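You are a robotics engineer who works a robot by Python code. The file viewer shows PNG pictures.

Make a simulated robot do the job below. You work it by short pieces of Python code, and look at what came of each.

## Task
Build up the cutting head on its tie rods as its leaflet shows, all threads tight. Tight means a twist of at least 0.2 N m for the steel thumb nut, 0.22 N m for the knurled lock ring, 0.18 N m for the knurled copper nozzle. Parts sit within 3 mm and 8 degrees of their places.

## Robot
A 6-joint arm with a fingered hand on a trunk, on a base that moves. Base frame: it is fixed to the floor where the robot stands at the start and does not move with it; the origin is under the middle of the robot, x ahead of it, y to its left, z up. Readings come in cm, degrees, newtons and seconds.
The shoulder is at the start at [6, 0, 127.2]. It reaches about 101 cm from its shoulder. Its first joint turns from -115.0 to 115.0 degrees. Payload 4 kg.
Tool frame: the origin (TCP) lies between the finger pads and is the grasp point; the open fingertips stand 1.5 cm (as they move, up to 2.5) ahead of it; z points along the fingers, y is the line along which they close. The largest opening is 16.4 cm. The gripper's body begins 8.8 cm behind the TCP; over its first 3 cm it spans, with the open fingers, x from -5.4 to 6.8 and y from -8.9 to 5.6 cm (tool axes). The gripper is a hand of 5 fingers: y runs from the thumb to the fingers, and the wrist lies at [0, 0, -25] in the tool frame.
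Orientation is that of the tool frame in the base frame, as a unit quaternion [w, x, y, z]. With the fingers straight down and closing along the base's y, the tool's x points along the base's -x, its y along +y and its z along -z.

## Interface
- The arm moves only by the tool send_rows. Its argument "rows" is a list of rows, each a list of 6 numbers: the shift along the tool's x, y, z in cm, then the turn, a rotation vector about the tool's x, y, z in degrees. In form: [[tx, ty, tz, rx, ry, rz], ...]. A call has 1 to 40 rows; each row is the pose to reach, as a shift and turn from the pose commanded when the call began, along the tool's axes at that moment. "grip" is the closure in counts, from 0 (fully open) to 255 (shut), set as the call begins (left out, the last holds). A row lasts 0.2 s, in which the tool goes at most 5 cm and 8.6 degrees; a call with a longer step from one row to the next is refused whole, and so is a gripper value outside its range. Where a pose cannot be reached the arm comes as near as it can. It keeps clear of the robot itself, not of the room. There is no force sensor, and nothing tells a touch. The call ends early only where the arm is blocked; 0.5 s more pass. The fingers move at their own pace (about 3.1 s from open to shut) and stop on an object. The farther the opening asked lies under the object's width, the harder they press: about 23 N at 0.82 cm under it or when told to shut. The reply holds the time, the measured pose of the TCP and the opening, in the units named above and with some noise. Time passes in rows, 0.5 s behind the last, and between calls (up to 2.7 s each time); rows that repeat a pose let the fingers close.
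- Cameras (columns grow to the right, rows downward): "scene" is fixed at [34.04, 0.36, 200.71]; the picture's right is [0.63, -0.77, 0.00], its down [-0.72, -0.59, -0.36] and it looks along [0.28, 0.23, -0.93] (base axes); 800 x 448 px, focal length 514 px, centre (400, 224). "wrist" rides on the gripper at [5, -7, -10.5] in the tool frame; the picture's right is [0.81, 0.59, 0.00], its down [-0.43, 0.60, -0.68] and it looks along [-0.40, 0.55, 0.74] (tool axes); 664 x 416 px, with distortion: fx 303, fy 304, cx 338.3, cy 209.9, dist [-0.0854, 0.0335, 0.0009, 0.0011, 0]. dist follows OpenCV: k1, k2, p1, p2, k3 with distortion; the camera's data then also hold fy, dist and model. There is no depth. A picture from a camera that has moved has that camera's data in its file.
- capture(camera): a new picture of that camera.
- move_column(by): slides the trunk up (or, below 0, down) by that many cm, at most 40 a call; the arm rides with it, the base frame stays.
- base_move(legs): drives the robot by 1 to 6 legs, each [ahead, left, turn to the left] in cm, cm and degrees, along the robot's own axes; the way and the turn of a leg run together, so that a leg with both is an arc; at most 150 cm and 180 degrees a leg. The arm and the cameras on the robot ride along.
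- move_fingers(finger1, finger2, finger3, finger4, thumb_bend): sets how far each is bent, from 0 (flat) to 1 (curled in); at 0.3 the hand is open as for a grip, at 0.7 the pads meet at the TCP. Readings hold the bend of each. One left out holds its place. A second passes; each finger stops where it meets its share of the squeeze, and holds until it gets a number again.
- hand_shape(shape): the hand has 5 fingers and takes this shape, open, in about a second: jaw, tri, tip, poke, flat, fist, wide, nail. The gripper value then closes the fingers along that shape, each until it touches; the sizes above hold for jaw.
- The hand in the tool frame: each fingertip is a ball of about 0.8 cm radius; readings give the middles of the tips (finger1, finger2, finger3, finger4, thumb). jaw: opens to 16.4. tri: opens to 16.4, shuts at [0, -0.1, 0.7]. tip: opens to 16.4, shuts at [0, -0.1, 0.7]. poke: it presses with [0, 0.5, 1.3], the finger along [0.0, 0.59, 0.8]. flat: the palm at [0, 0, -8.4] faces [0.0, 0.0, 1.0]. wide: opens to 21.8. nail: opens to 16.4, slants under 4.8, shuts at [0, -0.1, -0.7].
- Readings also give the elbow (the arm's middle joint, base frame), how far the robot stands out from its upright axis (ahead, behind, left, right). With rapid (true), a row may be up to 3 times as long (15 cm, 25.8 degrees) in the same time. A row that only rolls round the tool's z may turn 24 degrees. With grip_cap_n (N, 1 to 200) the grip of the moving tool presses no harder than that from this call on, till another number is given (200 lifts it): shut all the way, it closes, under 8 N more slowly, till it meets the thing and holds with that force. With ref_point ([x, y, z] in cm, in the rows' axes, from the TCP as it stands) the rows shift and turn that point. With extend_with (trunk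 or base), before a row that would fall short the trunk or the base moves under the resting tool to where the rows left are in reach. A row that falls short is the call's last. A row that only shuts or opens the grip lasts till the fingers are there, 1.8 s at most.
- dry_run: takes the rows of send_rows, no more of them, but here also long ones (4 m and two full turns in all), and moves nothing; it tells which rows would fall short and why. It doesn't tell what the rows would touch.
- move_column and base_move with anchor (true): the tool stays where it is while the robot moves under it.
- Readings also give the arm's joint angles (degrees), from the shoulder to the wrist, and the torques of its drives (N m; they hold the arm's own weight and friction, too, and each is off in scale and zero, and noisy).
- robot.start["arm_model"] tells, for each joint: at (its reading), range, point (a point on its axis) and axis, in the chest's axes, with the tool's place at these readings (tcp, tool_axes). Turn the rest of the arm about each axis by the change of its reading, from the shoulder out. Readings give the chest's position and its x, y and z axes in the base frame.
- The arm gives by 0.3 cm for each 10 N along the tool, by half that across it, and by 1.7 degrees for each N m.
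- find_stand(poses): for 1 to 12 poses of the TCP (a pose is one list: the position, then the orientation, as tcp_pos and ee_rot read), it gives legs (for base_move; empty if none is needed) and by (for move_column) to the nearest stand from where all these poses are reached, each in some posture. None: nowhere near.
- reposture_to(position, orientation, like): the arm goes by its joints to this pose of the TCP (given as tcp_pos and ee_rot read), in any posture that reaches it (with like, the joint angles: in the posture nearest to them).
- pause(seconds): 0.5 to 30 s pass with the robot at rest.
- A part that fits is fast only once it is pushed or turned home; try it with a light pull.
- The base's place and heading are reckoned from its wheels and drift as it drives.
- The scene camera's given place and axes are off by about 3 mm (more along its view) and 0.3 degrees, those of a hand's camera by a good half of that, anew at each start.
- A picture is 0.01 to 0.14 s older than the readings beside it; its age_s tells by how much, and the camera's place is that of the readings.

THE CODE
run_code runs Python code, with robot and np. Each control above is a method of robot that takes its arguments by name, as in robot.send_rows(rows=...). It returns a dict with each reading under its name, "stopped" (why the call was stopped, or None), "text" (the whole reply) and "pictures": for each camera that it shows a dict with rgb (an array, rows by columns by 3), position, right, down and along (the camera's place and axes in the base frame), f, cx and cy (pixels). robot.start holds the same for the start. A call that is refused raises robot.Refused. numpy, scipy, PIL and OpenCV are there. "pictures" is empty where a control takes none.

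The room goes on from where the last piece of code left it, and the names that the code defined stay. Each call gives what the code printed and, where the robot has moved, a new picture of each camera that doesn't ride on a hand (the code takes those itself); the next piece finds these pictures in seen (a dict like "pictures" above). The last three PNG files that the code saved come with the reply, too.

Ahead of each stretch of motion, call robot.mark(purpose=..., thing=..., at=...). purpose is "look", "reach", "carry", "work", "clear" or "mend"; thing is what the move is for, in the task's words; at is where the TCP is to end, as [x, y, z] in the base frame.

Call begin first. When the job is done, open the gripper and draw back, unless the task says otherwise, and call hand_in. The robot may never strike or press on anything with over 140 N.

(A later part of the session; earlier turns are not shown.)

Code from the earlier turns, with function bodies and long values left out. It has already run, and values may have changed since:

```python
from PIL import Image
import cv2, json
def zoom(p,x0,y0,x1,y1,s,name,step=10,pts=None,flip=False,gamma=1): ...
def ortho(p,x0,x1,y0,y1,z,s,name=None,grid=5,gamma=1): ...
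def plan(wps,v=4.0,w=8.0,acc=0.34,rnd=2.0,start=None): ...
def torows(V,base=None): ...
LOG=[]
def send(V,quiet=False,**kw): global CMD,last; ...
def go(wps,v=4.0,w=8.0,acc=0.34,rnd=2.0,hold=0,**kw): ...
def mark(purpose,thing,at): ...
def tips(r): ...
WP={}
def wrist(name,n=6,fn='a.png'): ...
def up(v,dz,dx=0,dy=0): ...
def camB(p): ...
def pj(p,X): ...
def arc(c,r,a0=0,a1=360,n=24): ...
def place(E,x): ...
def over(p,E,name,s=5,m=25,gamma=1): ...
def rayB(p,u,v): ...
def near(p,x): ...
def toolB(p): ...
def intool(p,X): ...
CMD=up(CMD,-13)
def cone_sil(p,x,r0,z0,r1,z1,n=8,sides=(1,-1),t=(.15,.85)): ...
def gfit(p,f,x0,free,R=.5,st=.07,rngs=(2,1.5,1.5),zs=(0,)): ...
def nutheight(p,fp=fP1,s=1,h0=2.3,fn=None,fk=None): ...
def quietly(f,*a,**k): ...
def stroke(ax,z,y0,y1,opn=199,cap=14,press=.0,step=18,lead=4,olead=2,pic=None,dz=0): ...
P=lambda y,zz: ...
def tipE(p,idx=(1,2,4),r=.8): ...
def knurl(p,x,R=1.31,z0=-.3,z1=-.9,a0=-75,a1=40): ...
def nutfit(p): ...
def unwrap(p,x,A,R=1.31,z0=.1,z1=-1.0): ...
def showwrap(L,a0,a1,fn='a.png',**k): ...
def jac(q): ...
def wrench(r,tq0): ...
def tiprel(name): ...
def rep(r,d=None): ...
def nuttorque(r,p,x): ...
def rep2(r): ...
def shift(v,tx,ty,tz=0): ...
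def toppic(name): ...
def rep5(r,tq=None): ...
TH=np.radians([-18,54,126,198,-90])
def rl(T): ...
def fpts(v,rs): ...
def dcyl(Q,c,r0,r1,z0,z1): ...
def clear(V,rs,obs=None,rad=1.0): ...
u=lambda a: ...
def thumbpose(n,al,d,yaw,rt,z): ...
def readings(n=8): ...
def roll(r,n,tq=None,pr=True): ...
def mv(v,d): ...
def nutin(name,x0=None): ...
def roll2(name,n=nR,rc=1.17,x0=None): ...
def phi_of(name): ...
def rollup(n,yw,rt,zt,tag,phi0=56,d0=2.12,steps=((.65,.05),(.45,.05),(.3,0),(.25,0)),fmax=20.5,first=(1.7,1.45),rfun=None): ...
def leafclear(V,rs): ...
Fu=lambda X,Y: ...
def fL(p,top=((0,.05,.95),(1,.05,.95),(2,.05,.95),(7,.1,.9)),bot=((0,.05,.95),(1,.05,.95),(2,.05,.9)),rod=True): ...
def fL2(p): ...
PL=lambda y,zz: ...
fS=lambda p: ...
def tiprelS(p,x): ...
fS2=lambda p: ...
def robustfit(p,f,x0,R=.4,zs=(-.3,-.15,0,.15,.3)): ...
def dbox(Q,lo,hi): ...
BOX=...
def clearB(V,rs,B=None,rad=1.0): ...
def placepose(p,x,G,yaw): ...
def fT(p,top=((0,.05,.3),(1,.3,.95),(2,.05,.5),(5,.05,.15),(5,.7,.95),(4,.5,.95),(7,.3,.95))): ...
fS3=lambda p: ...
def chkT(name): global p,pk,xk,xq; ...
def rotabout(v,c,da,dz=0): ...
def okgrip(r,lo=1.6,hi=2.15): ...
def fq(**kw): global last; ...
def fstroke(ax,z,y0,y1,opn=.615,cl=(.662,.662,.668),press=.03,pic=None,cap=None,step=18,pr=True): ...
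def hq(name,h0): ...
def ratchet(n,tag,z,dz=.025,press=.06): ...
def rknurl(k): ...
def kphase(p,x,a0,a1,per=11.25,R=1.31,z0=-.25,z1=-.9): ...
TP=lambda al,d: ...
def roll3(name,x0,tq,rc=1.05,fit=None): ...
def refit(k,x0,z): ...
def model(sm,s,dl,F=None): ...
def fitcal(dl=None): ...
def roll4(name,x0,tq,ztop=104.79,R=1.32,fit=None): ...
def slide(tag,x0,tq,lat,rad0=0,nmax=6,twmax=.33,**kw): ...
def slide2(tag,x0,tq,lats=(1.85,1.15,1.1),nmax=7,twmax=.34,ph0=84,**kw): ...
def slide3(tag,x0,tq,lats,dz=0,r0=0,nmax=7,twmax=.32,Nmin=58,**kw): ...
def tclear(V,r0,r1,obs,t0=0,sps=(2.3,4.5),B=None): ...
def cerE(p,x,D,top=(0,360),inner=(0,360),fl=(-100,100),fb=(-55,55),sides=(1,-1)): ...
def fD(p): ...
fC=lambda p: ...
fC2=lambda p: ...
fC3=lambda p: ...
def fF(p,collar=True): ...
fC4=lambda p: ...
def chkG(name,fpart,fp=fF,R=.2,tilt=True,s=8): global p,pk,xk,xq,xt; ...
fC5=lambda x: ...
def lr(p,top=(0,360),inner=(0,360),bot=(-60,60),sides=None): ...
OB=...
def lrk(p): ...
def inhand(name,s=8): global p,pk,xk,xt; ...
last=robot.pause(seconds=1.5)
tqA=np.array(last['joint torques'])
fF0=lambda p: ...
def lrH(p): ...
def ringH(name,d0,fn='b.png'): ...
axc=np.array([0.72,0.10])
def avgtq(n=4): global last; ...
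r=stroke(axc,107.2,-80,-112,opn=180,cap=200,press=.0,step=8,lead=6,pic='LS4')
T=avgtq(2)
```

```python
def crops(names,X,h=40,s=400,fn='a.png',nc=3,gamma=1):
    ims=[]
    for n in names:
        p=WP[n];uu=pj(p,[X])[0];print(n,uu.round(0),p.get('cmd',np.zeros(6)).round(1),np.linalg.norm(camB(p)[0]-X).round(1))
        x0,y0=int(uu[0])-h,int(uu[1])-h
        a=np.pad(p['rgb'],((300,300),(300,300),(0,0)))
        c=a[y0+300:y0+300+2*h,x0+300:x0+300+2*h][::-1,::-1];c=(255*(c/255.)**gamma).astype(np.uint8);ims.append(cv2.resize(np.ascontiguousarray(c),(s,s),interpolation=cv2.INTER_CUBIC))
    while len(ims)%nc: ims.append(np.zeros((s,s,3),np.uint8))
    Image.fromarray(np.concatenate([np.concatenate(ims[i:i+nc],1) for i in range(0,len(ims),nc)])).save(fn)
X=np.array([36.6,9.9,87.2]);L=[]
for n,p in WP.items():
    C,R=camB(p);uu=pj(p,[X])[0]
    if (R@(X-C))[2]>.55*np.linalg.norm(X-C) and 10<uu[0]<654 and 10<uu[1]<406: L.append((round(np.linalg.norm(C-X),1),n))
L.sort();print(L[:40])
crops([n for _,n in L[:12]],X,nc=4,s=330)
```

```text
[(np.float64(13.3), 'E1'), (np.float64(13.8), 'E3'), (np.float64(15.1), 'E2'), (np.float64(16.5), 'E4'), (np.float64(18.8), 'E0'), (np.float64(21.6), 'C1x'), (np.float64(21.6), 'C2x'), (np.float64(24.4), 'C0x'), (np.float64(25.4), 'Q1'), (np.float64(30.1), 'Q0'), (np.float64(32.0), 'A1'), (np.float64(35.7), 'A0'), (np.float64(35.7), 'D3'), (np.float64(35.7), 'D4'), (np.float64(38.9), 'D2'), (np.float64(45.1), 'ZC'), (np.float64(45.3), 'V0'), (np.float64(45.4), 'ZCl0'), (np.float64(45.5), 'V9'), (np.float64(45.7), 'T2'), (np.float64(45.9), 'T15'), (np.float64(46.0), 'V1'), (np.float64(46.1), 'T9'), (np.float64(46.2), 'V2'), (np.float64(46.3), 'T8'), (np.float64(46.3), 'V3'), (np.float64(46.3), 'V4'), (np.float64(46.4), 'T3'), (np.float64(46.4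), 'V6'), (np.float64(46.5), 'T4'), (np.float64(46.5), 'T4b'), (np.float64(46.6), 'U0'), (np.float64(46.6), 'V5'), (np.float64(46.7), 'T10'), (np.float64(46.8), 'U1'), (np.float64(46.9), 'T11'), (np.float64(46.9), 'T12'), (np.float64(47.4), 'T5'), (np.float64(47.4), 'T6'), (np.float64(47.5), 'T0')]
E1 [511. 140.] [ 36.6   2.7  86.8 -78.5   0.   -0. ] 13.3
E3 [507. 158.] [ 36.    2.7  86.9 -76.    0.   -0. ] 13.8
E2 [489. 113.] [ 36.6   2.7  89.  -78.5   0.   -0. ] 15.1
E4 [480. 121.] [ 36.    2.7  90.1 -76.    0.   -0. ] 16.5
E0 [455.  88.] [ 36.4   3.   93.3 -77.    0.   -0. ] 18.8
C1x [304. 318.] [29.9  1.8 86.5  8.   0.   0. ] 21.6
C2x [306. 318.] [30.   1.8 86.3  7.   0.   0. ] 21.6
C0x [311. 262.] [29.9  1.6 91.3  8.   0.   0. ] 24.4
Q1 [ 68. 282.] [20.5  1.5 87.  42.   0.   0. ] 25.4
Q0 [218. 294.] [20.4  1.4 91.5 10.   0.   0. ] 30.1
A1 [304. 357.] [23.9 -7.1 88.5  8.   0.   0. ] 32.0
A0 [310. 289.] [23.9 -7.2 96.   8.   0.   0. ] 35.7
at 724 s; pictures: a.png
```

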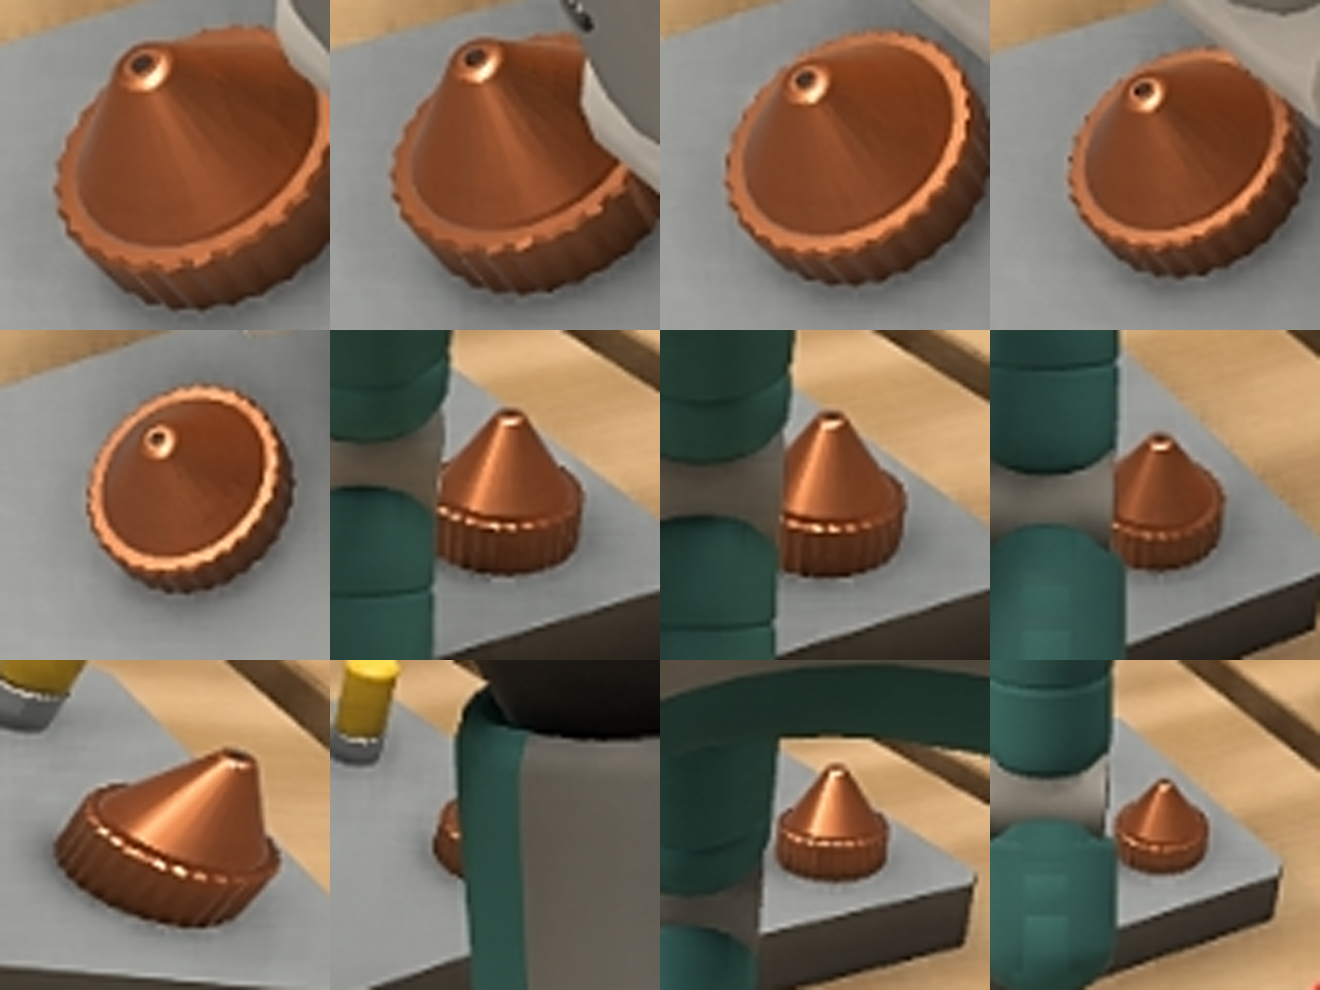

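```python
def nozE(p,x,D,top=(-110,110),bot=(-55,55),tip=True,cone=(1,-1)):
    R_,h,rc,hc,rt=D;a=near(p,x)   # x at the centre of the knurl's top
    E=[arc([0,0,0],R_,a+top[0],a+top[1],26)]
    if bot: E.append(arc([0,0,-h],R_,a+bot[0],a+bot[1],16))
    if tip: E.append(arc([0,0,hc],rt,0,360,10))
    E=place(np.concatenate(E),x)
    if cone: E=np.r_[E,cone_sil(p,x,rc,0,rt,hc,8,cone,t=(.35,.9))]
    return E
views=['E0','E2','Q1','A1','C0x'];XN={}
for n in views:
    p=WP[n];f=lambda x:nozE(p,x[:6],x[6:],top=(-110,110) if n!='E0' else (-180,170),cone=(1,-1) if n not in('E0','E2') else ())
    XN[n]=gfit(p,f,np.r_[36.6,9.9,87.15,0,0,0,1.3,.85,1.1,1.5,.25],[0,1,6,7,9],R=.7,st=.07)
    if n in('E0','Q1'): over(p,f(XN[n]),{'E0':'a.png','Q1':'b.png'}[n],s=9)
X=np.array([-36.5,20.0,88.]);L=[]
for n,p in WP.items():
    C,R=camB(p);uu=pj(p,[X])[0]
    if (R@(X-C))[2]>.55*np.linalg.norm(X-C) and 10<uu[0]<654 and 10<uu[1]<406: L.append((round(np.linalg.norm(C-X),1),n))
L.sort();print(L[:20])
crops([n for _,n in L[:6]],X,h=70,nc=3,s=440,fn='c.png')
```

```text
fit [36.75  9.58 87.15  0.    0.    0.    1.25  0.97  1.1   1.54  0.25] med 0.13 in 0.94 sd [0.01 0.   0.   0.02 0.02]
fit [36.84  9.62 87.15  0.    0.    0.    1.29  0.94  1.1   1.25  0.25] med 0.17 in 0.88 sd [0.01 0.   0.01 0.01 0.02]
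fit [36.81  9.75 87.15  0.    0.    0.    1.31  0.81  1.1   1.27  0.25] med 0.09 in 0.94 sd [0.01 0.01 0.01 0.01 0.01]
fit [36.71  9.59 87.15  0.    0.    0.    1.3   0.77  1.1   1.27  0.25] med 0.11 in 0.91 sd [0.01 0.02 0.01 0.01 0.02]
fit [36.68  9.79 87.15  0.    0.    0.    1.31  0.75  1.1   1.25  0.25] med 0.13 in 0.9 sd [0.01 0.02 0.01 0.02 0.02]
[(np.float64(13.5), 'W1'), (np.float64(18.1), 'W0'), (np.float64(29.8), 'G0'), (np.float64(33.0), 'M1'), (np.float64(33.0), 'M2'), (np.float64(35.7), 'M0'), (np.float64(37.8), 'P1'), (np.float64(39.9), 'P0'), (np.float64(43.4), 'X2'), (np.float64(43.7), 'X3'), (np.float64(43.8), 'X1'), (np.float64(46.2), 'X0'), (np.float64(51.5), 'X7'), (np.float64(51.8), 'X6'), (np.float64(51.9), 'X5'), (np.float64(52.3), 'G8'), (np.float64(52.6), 'X4'), (np.float64(52.7), 'G9'), (np.float64(52.7), 'Yb12'), (np.float64(52.7), 'Yb8')]
W1 [502. 169.] [-33.7  13.8  86.9 -47.    0.    0. ] 13.5
W0 [469. 119.] [-34.2  13.1  92.3 -48.    0.    0. ] 18.1
G0 [575. 163.] [-19.9   8.7  95.3  15.    5.8   1.6] 29.8
M1 [605. 347.] [-15.2   4.9  87.   35.1  -0.2  -0.1] 33.0
M2 [605. 346.] [-15.2   4.9  87.   35.1  -0.2  -0.1] 33.0
M0 [568. 282.] [-15.    4.8  93.   35.    0.    0. ] 35.7
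at 724 s; pictures: a.png, b.png, c.png
```

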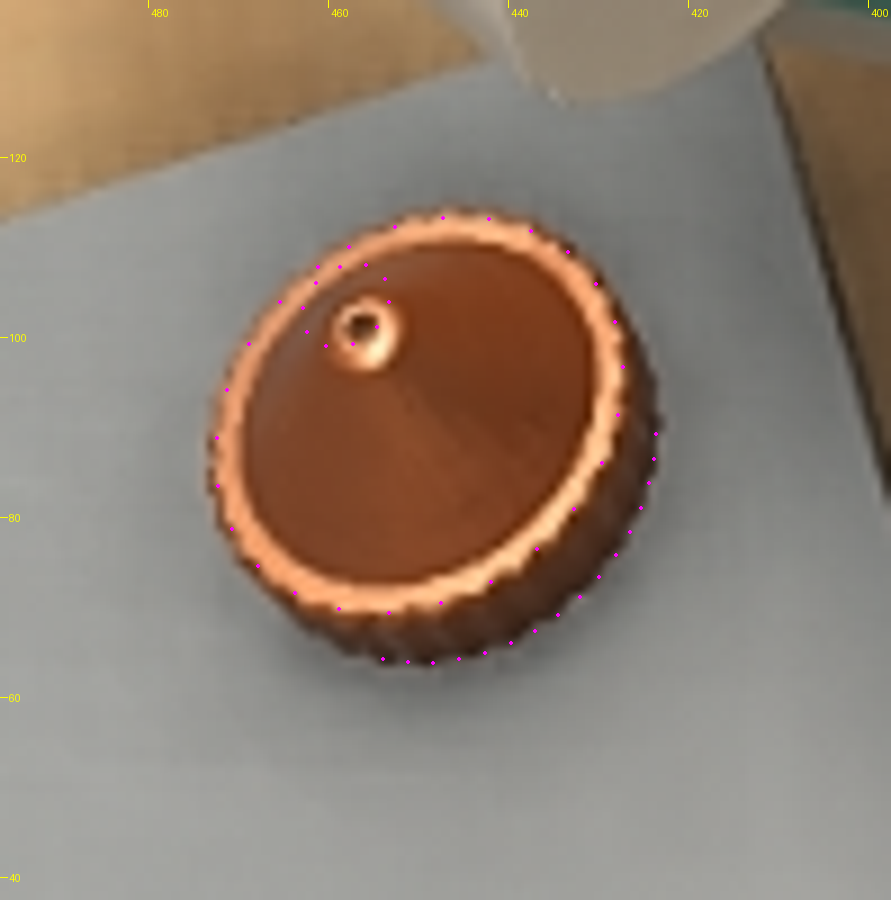

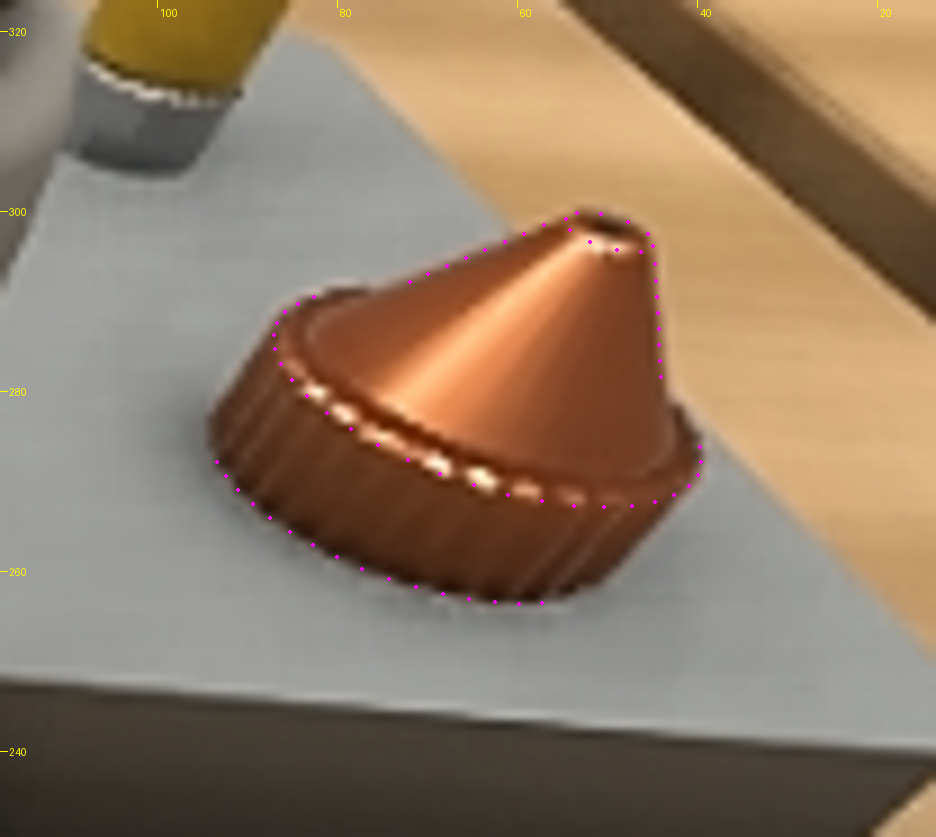

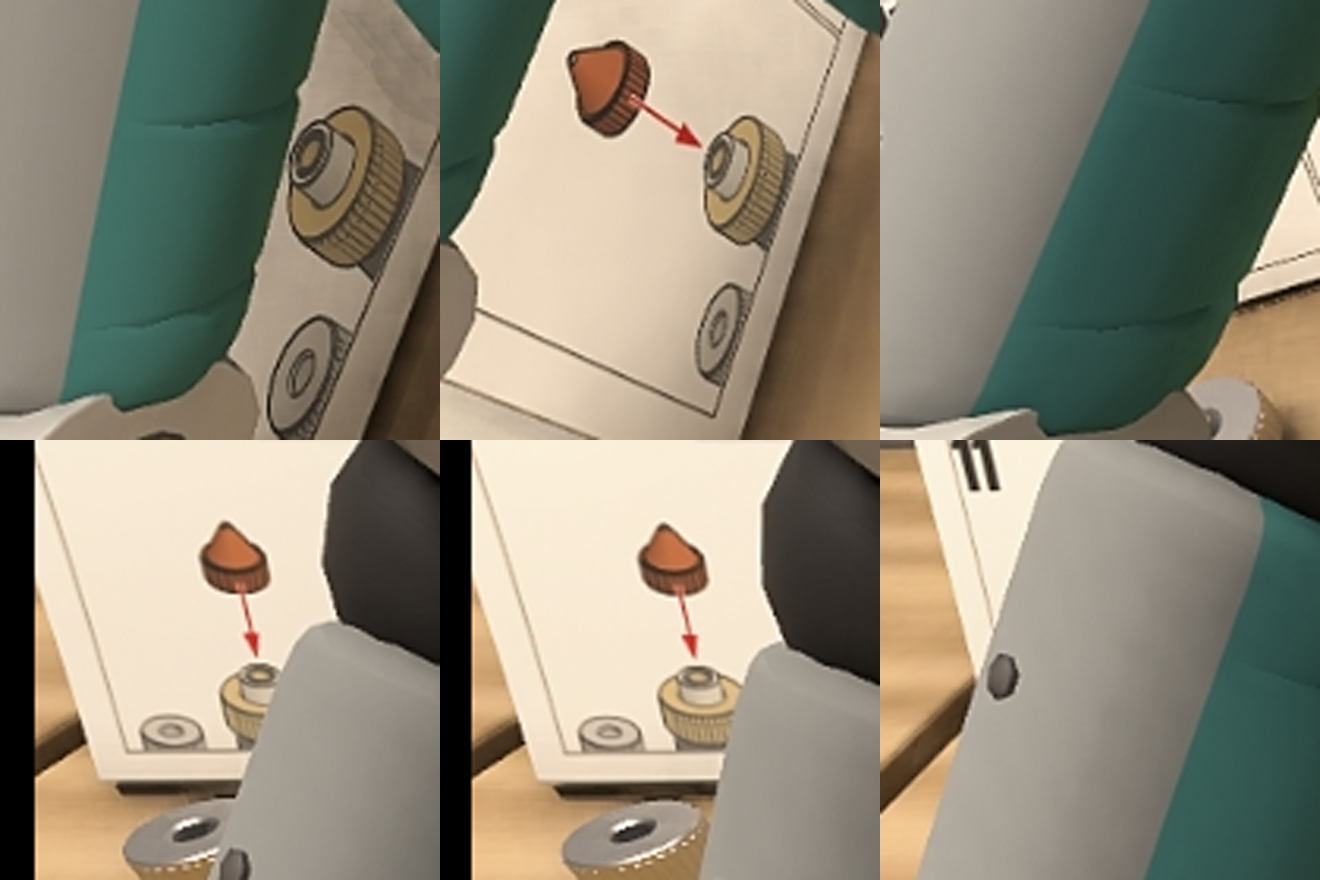

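```python
mark('clear','knurled lock ring',[0.72,0.1,111.5])
# unwind the finger twist a little while opening, then rise
V=[up(CMD,0)+[0,0,0,1,0,0],up(CMD,0)+[0,0,0,2,0,0],up(CMD,.5)+[0,0,0,3,0,0],up(CMD,1.8)+[0,0,0,4,0,0],up(CMD,3.4)+[0,0,0,5,0,0],up(CMD,4.3)+[0,0,0,6,0,0]]
r=send(V,grip=170);tips(r)
p=wrist('LS5',fn=None);ringH('LS5',.73,'b.png')
mark('reach','knurled copper nozzle',[36.75,9.7,88])
last=robot.hand_shape(shape='nail');print(last['text']);p=wrist('NZ0')
```

```text
t 725.2 meas [   0.68   -0.01  111.63 -106.33    0.46   -0.12] d [-0.04 -0.11  0.13 -0.33  0.46 -0.12] w 5.48 q [-18.8, 3.0, 0.0, 110.4, -0.1, 66.2, 124.9] tq [1.02, -13.06, 0.81, -7.23, 0.05, -0.09, 0.01] chest z 114.27 
bend [0.08, 0.57, 0.57, 0.09, 0.57] r [11.5   3.62  3.49 11.34  3.49] z [-0.91  0.62  0.72 -0.6   0.77] lat [ 0.03  0.03 -0.05  0.08  0.03] w 5.48
fit [  0.69  -0.03 108.4    0.65] med 0.22 in 0.85 sd [0.01 0.01 0.03 0.02]
LS5 ring top below ceramic top 0.650 tool [0.18 0.1  4.05]
clock: 726.1
tcp_pos: [60.58, 21.74, 111.52]
ee_rot: [-0.001, 0.976, 0.217, 0.003]
grip_width: 15.41
shape: nail
bend: [0.0, 0.31, 0.31, 0.0, 0.32]
fingertips: [[11.21, -3.6, -1.14], [5.14, 7.11, 0.65], [-5.21, 7.03, 0.63], [-11.07, -3.55, -0.82], [-0.01, -8.85, 0.73]]
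joint angles: [-18.8, 3.1, 0.0, 110.4, -0.1, 66.3, 125.0]
joint torques: [1.26, -13.79, 0.79, -7.02, 0.07, -0.13, -0.03]
elbow: [41.13, -12.01, 149.03]
trunk travel left (down, up): [-67.0, 32.0]
robot x, y, heading: [33.58, -20.89, 41.3]
stands out: [61.2, 33.4, 30.8, 30.8]
chest position: [33.76, -20.81, 114.27]
chest axes: [[0.7527, 0.6583, -0.0009], [-0.6583, 0.7527, -0.0013], [-0.0002, 0.0015, 1.0]]
at 726 s; pictures: scene, b.png, a.png
```

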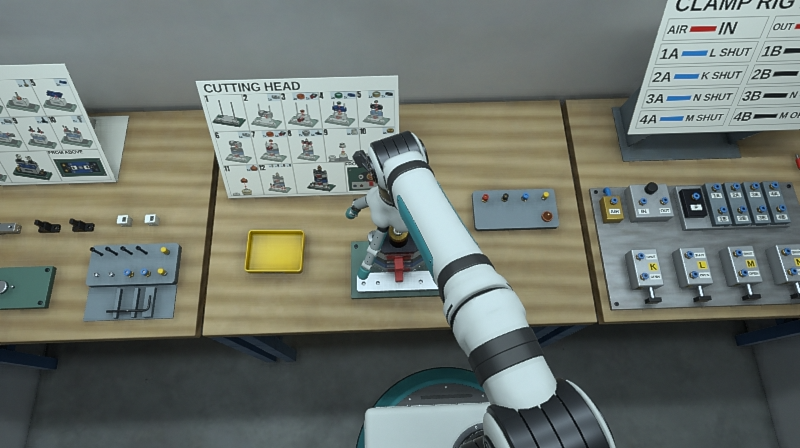

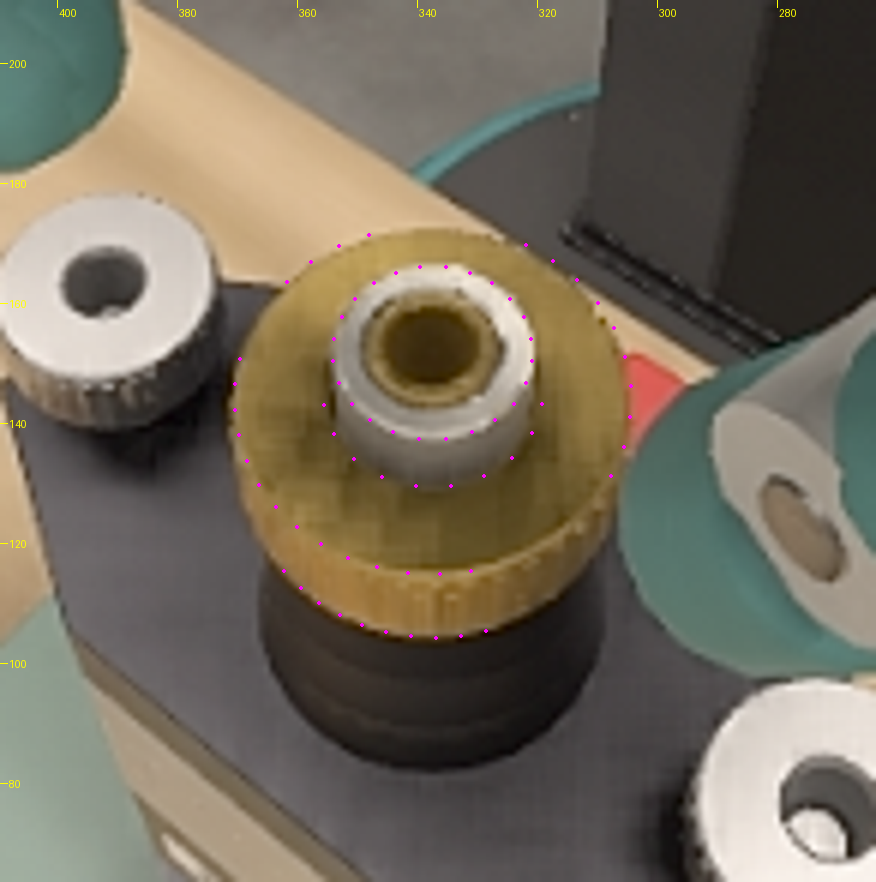

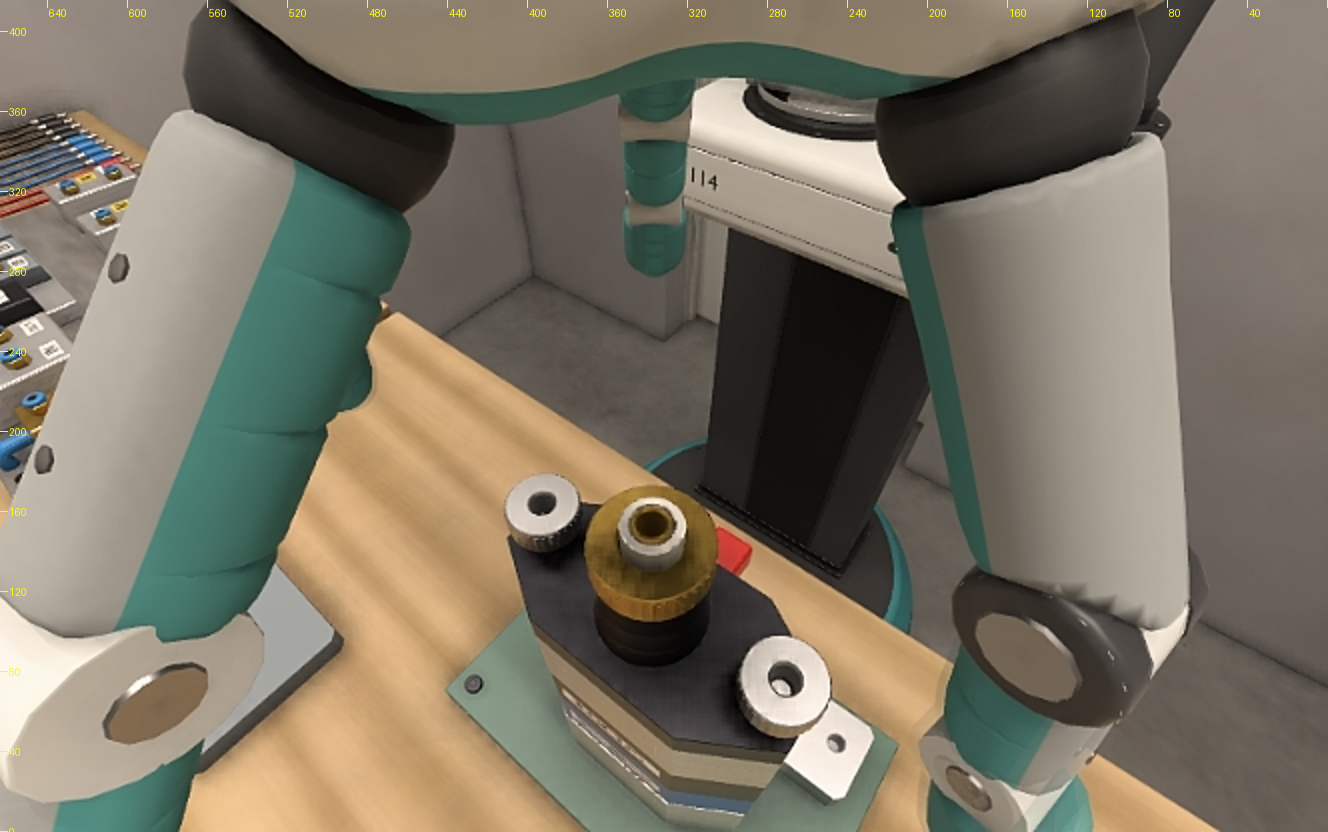

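```python
OB.update({'yel':(np.array([36.3,14.7]),.8,.8,86.3,89),'blu':(np.array([31.5,14.7]),.8,.8,86.3,89),'blk':(np.array([26.7,14.7]),.8,.8,86.3,89),'red':(np.array([21.9,14.7]),.8,.8,86.3,89),'ring':(np.array([.76,-.06]),1.9,1.9,106,107.5)})
BOX['hold']=((19,7.7,84),(39.4,18,86.35));BOX['rig']=((47.3,-13,84),(90,18,92))
W=[[22,6,111.5,-97,0,0],[36.75,9.75,102,-90,0,0],[36.75,9.75,91.5,-90,0,0]]
V=plan(W,rnd=5);print(len(V),tclear(V,[11.8,9,9,11.8,9],[11.8,2.7,2.7,11.8,2.7],OB,B={k:BOX[k] for k in('hold','rig')}))
print(clear([[36.75,9.75,88,-90,0,0]],[9.4,2,2,9.4,2],OB),clearB([[36.75,9.75,88,-90,0,0]],[9.4,2,2,9.4,2],{k:BOX[k] for k in('hold','rig')}))
print(robot.dry_run(rows=torows(V))['text'])
r=send(V,grip=195,grip_cap_n=200);tips(r);p=wrist('NZ1')
```

```text
15 {'cone': [11.7, 7.7, 7.0, 8.3, 4.4], 'cer': [11.0, 7.1, 6.3, 7.2, 2.8], 'nutR': [13.0, 5.8, 6.0, 8.8, 5.8], 'nutL': [13.3, 12.4, 11.2, 10.0, 5.1], 'yel': [6.2, 2.9, 5.5, 14.7, 3.9], 'blu': [5.7, 6.6, 8.3, 14.6, 4.1], 'blk': [7.9, 11.0, 12.2, 15.8, 6.8], 'red': [11.5, 15.6, 16.5, 18.1, 10.0], 'ring': [10.6, 6.5, 5.8, 6.9, 2.7], 'hold': [5.8, 3.4, 3.4, 10.0, 3.4], 'rig': [13.3, 5.4, 5.4, 13.1, 12.2]}
{'cone': [34.65, 39.25, 37.86, 31.55, 29.78], 'cer': [35.67, 40.22, 38.84, 32.94, 30.88], 'nutR': [30.99, 35.4, 33.85, 27.72, 25.99], 'nutL': [39.68, 44.24, 43.19, 36.79, 34.92], 'yel': [2.89, 2.47, 4.67, 12.19, 3.39], 'blu': [2.83, 6.04, 7.4, 12.29, 3.32], 'blk': [6.38, 10.46, 11.38, 13.82, 5.23], 'red': [10.79, 15.1, 15.77, 16.52, 8.66], 'ring': [35.18, 39.72, 38.35, 32.48, 30.4]} {'hold': [0.1, -0.1, -0.1, 5.9, -0.1], 'rig': [12.4, 4.6, 4.6, 12.4, 11.5]}
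every row is in reach
fingertips at the last pose, as now bent (base frame): [[97.7, 11.3, 92.8], [100.4, -0.7, 90.9], [92.5, -7.7, 90.9], [81.0, -3.4, 92.5], [85.7, 8.0, 90.9]]
t 730.3 meas [ 36.73   9.83  91.56 -89.93   0.11  -0.04] d [-0.02  0.08  0.06  0.07  0.11 -0.04] w 3.94 q [22.5, 35.3, 0.0, 96.4, 0.1, 48.0, 67.1] tq [1.16, -23.44, 0.73, -5.85, 0.05, -0.17, 0.01] chest z 114.17 
bend [0.0, 0.66, 0.66, 0.0, 0.54] r [11.78  2.8   2.7  11.88  2.82] z [-0.88 -0.84 -0.75 -1.11 -0.74] lat [-0.01  0.08 -0.04  0.01  0.01] w 3.94
at 730 s; pictures: scene, a.png
```

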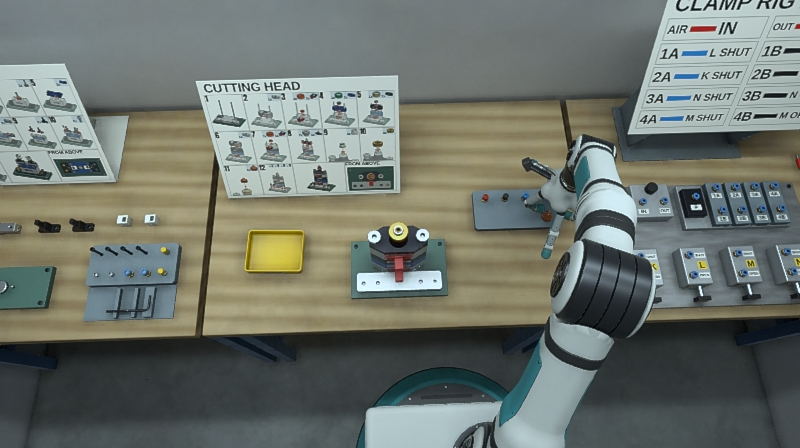

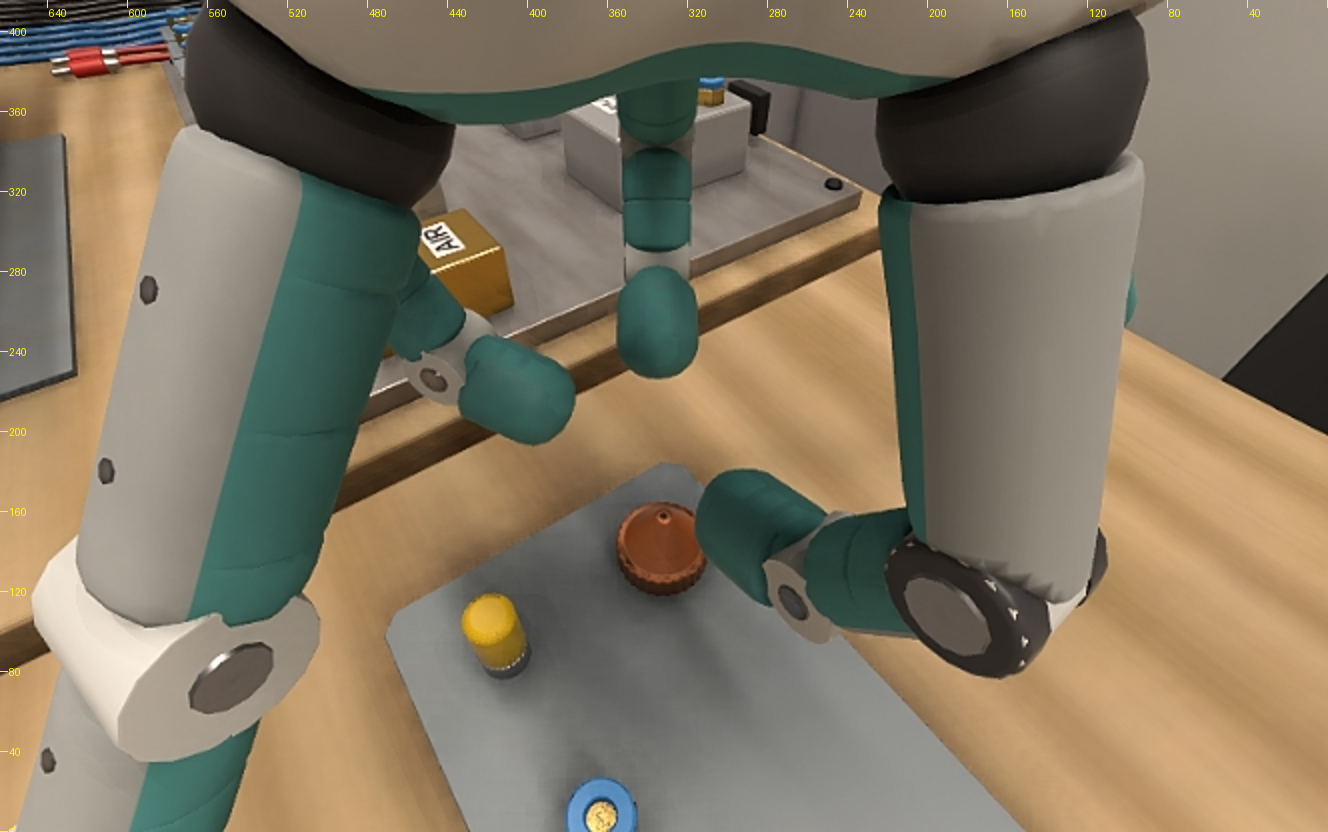

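```python
def rayT(p,uv):
    o,d=rayB(p,*uv);t,R=toolB(p);return (o-t)@R,d@R
def onfinger(p,XY,k,lat):
    o,d=rayT(p,Fu(*XY));th=TH[k];n=np.array([-np.sin(th),np.cos(th),0]);s=(lat-o@n)/(d@n);P=o+s*d;return round(P[0]*np.cos(th)+P[1]*np.sin(th),2),round(P[2],2)
print(np.degrees(TH))
for n,pins in [('NZ1',[((793,602),4,.85),((433,380),1,-.85),((945,620),4,1.1)]),('LR2',[((740,548),4,.85),((472,405),1,-.85),((873,567),4,1.1)]),('LR1',[((776,583),4,.85),((430,392),1,-.85),((920,603),4,1.1)])]:
    print(n,[onfinger(WP[n],*a) for a in pins],rl(WP[n]['r']['fingertips']))
def ballpts(p,c,rad):
    t,R=toolB(p);c=t+R@np.array(c);C=camB(p)[0];d=c-C;d/=np.linalg.norm(d);e1=np.cross(d,[0,0,1]);e1/=np.linalg.norm(e1);e2=np.cross(d,e1);a=np.linspace(0,2*np.pi,30)[:,None];return c+rad*(np.cos(a)*e1+np.sin(a)*e2)
for n,fn in [('NZ1','a.png'),('LR1','b.png')]:
    p=WP[n];T=np.array(p['r']['fingertips']);P=np.concatenate([ballpts(p,T[k],.8) for k in (1,2,4)]);zoom(p,220,80,480,310,5,fn,step=20,pts=pj(p,P),flip=True,gamma=.7)
```

```text
[-18.  54. 126. 198. -90.]
NZ1 [(np.float64(4.72), np.float64(-1.15)), (np.float64(5.0), np.float64(-1.28)), (np.float64(6.58), np.float64(-4.18))] (array([11.78,  2.8 ,  2.7 , 11.88,  2.82]), array([ 0.01, -0.08,  0.04, -0.01, -0.01]), array([-0.88, -0.84, -0.75, -1.11, -0.74]))
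LR2 [(np.float64(3.41), np.float64(-1.08)), (np.float64(4.15), np.float64(-0.76)), (np.float64(5.62), np.float64(-3.96))] (array([9.58, 2.48, 2.26, 9.77, 2.45]), array([-0.05,  0.04, -0.04, -0.01,  0.07]), array([0.37, 0.7 , 0.61, 0.42, 0.58]))
LR1 [(np.float64(4.31), np.float64(-1.17)), (np.float64(5.21), np.float64(-0.84)), (np.float64(6.28), np.float64(-4.09))] (array([11.75,  3.49,  3.46, 11.91,  3.55]), array([-0.  ,  0.01,  0.02,  0.09,  0.01]), array([-0.96,  0.59,  0.67, -1.12,  0.58]))
at 730 s; pictures: a.png, b.png
```

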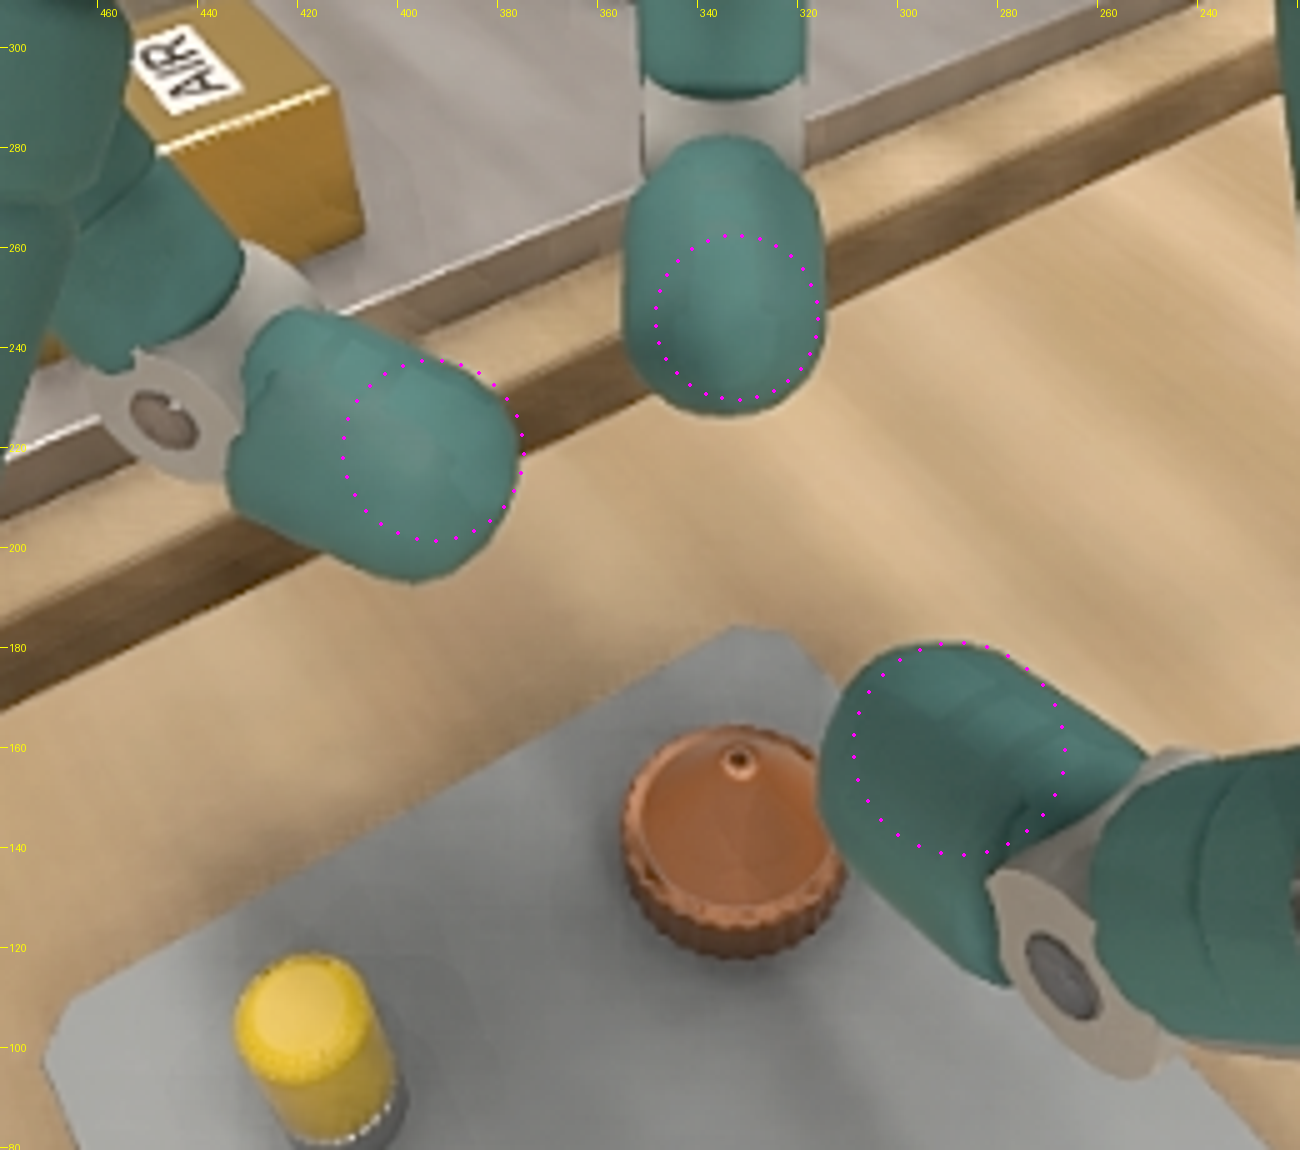

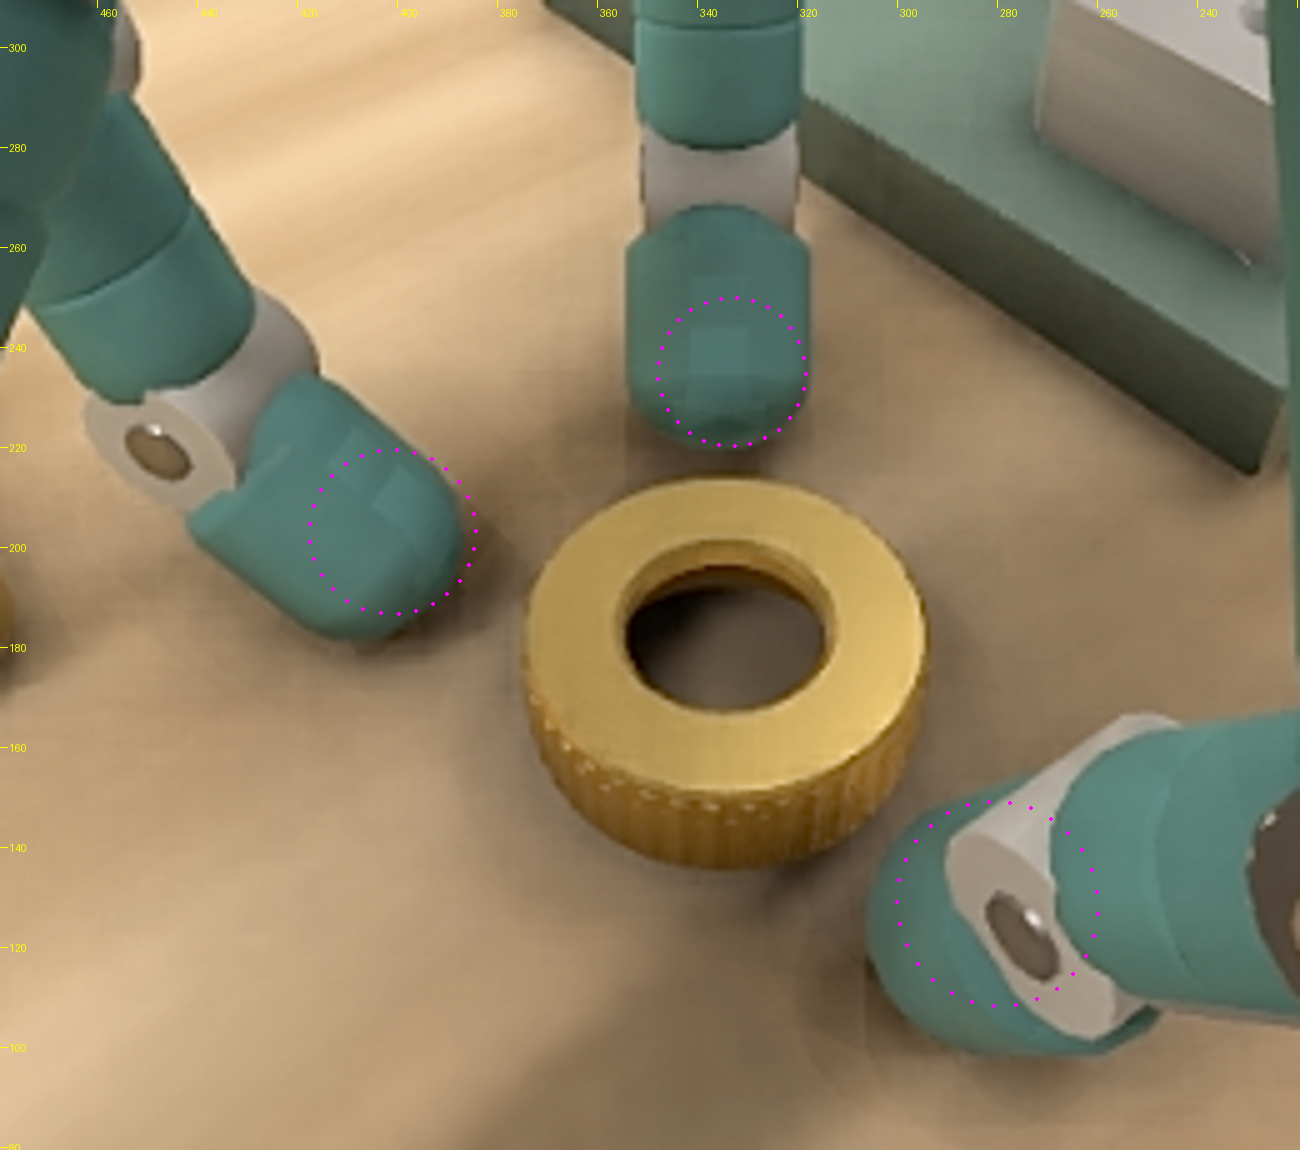

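```python
DN=[1.29,.8,1.08,1.27,.24]
def nzF(p,top=(-150,40),bot=(-55,40),cone=()):
    def f(x):
        E=nozE(p,x[:6],DN if len(x)==6 else x[6:],top=top,bot=bot,cone=cone);return E
    return f
p=WP['NZ1']
fn_=nzF(p,top=(-220,45))
xn=gfit(p,fn_,np.r_[36.75,9.7,87.15,0,0,0],[0,1,2],R=.5,zs=(-.2,0,.2));over(p,fn_(xn),'a.png',s=10);print(intool(p,xn[:3]).round(2),toolB(p)[0].round(2))
# two-view check of the knurl's size with the earlier oblique view
for n in ['E2','Q1']:
    q=WP[n];f2=nzF(q,top=(-110,110),bot=(-55,55),cone=(1,-1) if n=='Q1' else ())
    gfit(q,f2,np.r_[36.8,9.7,87.15,0,0,0],[0,1,2],R=.4,zs=(-.2,0,.2))
ortho(p,30,42,5,19,86.3,60,'b.png',grid=1)
```

```text
fit [36.67  9.51 87.13  0.    0.    0.  ] med 0.15 in 0.96 sd [0.02 0.01 0.04]
[-0.19  0.1   4.48] [36.58  9.68 91.61]
fit [36.77  9.61 87.17  0.    0.    0.  ] med 0.48 in 0.71 sd [0.02 0.01 0.03]
fit [36.63  9.55 87.27  0.    0.    0.  ] med 0.11 in 0.97 sd [0.04 0.04 0.03]
at 730 s; pictures: a.png, b.png
```

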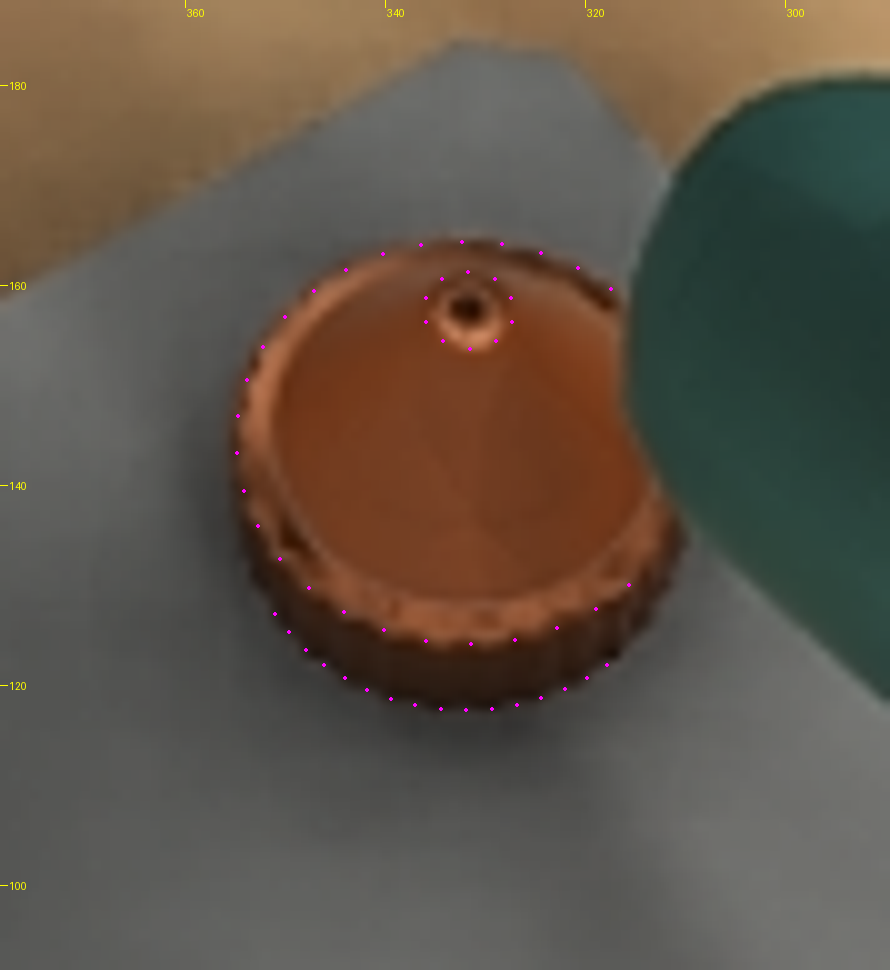

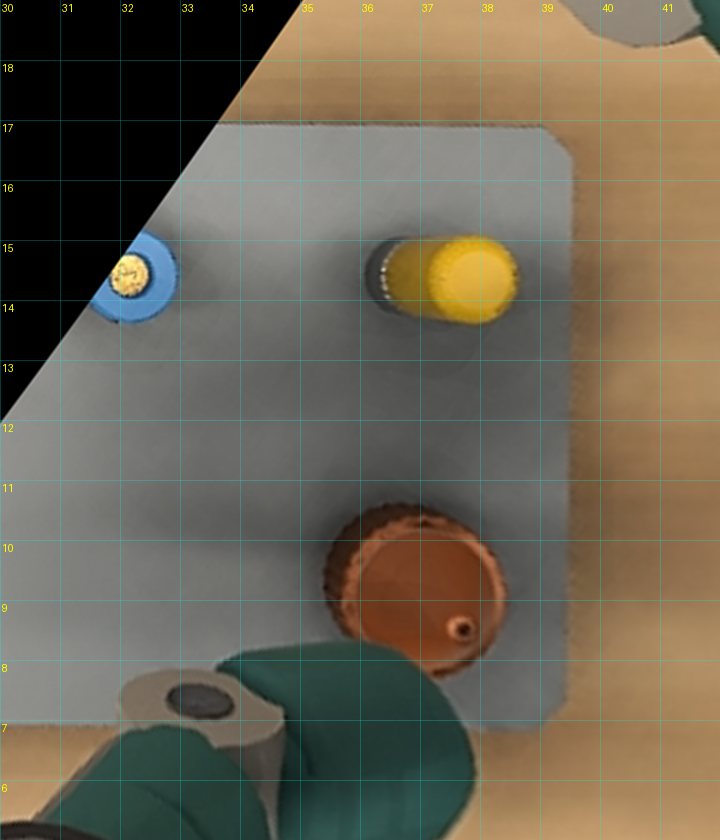

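```python
tq0=np.array(last['joint torques'])
g=np.array([36.75,9.52,87.0,-90,0,0]);r=go([up(g,2),g],v=1.8,rnd=1);print(wrench(r,tq0).round(2));tips(r)
p=wrist('NZ2');fn_=nzF(p,top=(-200,30),bot=(-55,25),cone=(1,-1))
xn=gfit(p,fn_,xn,[0,1,2],R=.4,zs=(-.2,0,.2));over(p,fn_(xn),'b.png',s=10,m=40);print(intool(p,xn[:3]).round(2),toolB(p)[0].round(2))
```

```text
t 731.7 meas [ 36.67   9.65  87.1  -89.93   0.11  -0.04] d [-0.08  0.13  0.1   0.07  0.11 -0.04] w 3.94 q [22.5, 39.6, 0.0, 96.9, 0.2, 43.3, 67.1] tq [1.31, -23.93, 0.74, -5.46, 0.11, -0.17, -0.02] chest z 114.17 
[-0.08 -0.16  0.14 -0.02]
bend [0.0, 0.66, 0.66, 0.0, 0.54] r [11.85  2.8   2.7  11.88  2.82] z [-0.95 -0.84 -0.75 -1.11 -0.74] lat [-0.02  0.08 -0.04  0.01  0.01] w 3.94
fit [36.62  9.58 87.3   0.    0.    0.  ] med 0.22 in 0.91 sd [0.02 0.01 0.02]
[ 0.08  0.05 -0.21] [36.57  9.49 87.09]
at 732 s; pictures: scene, a.png, b.png
```

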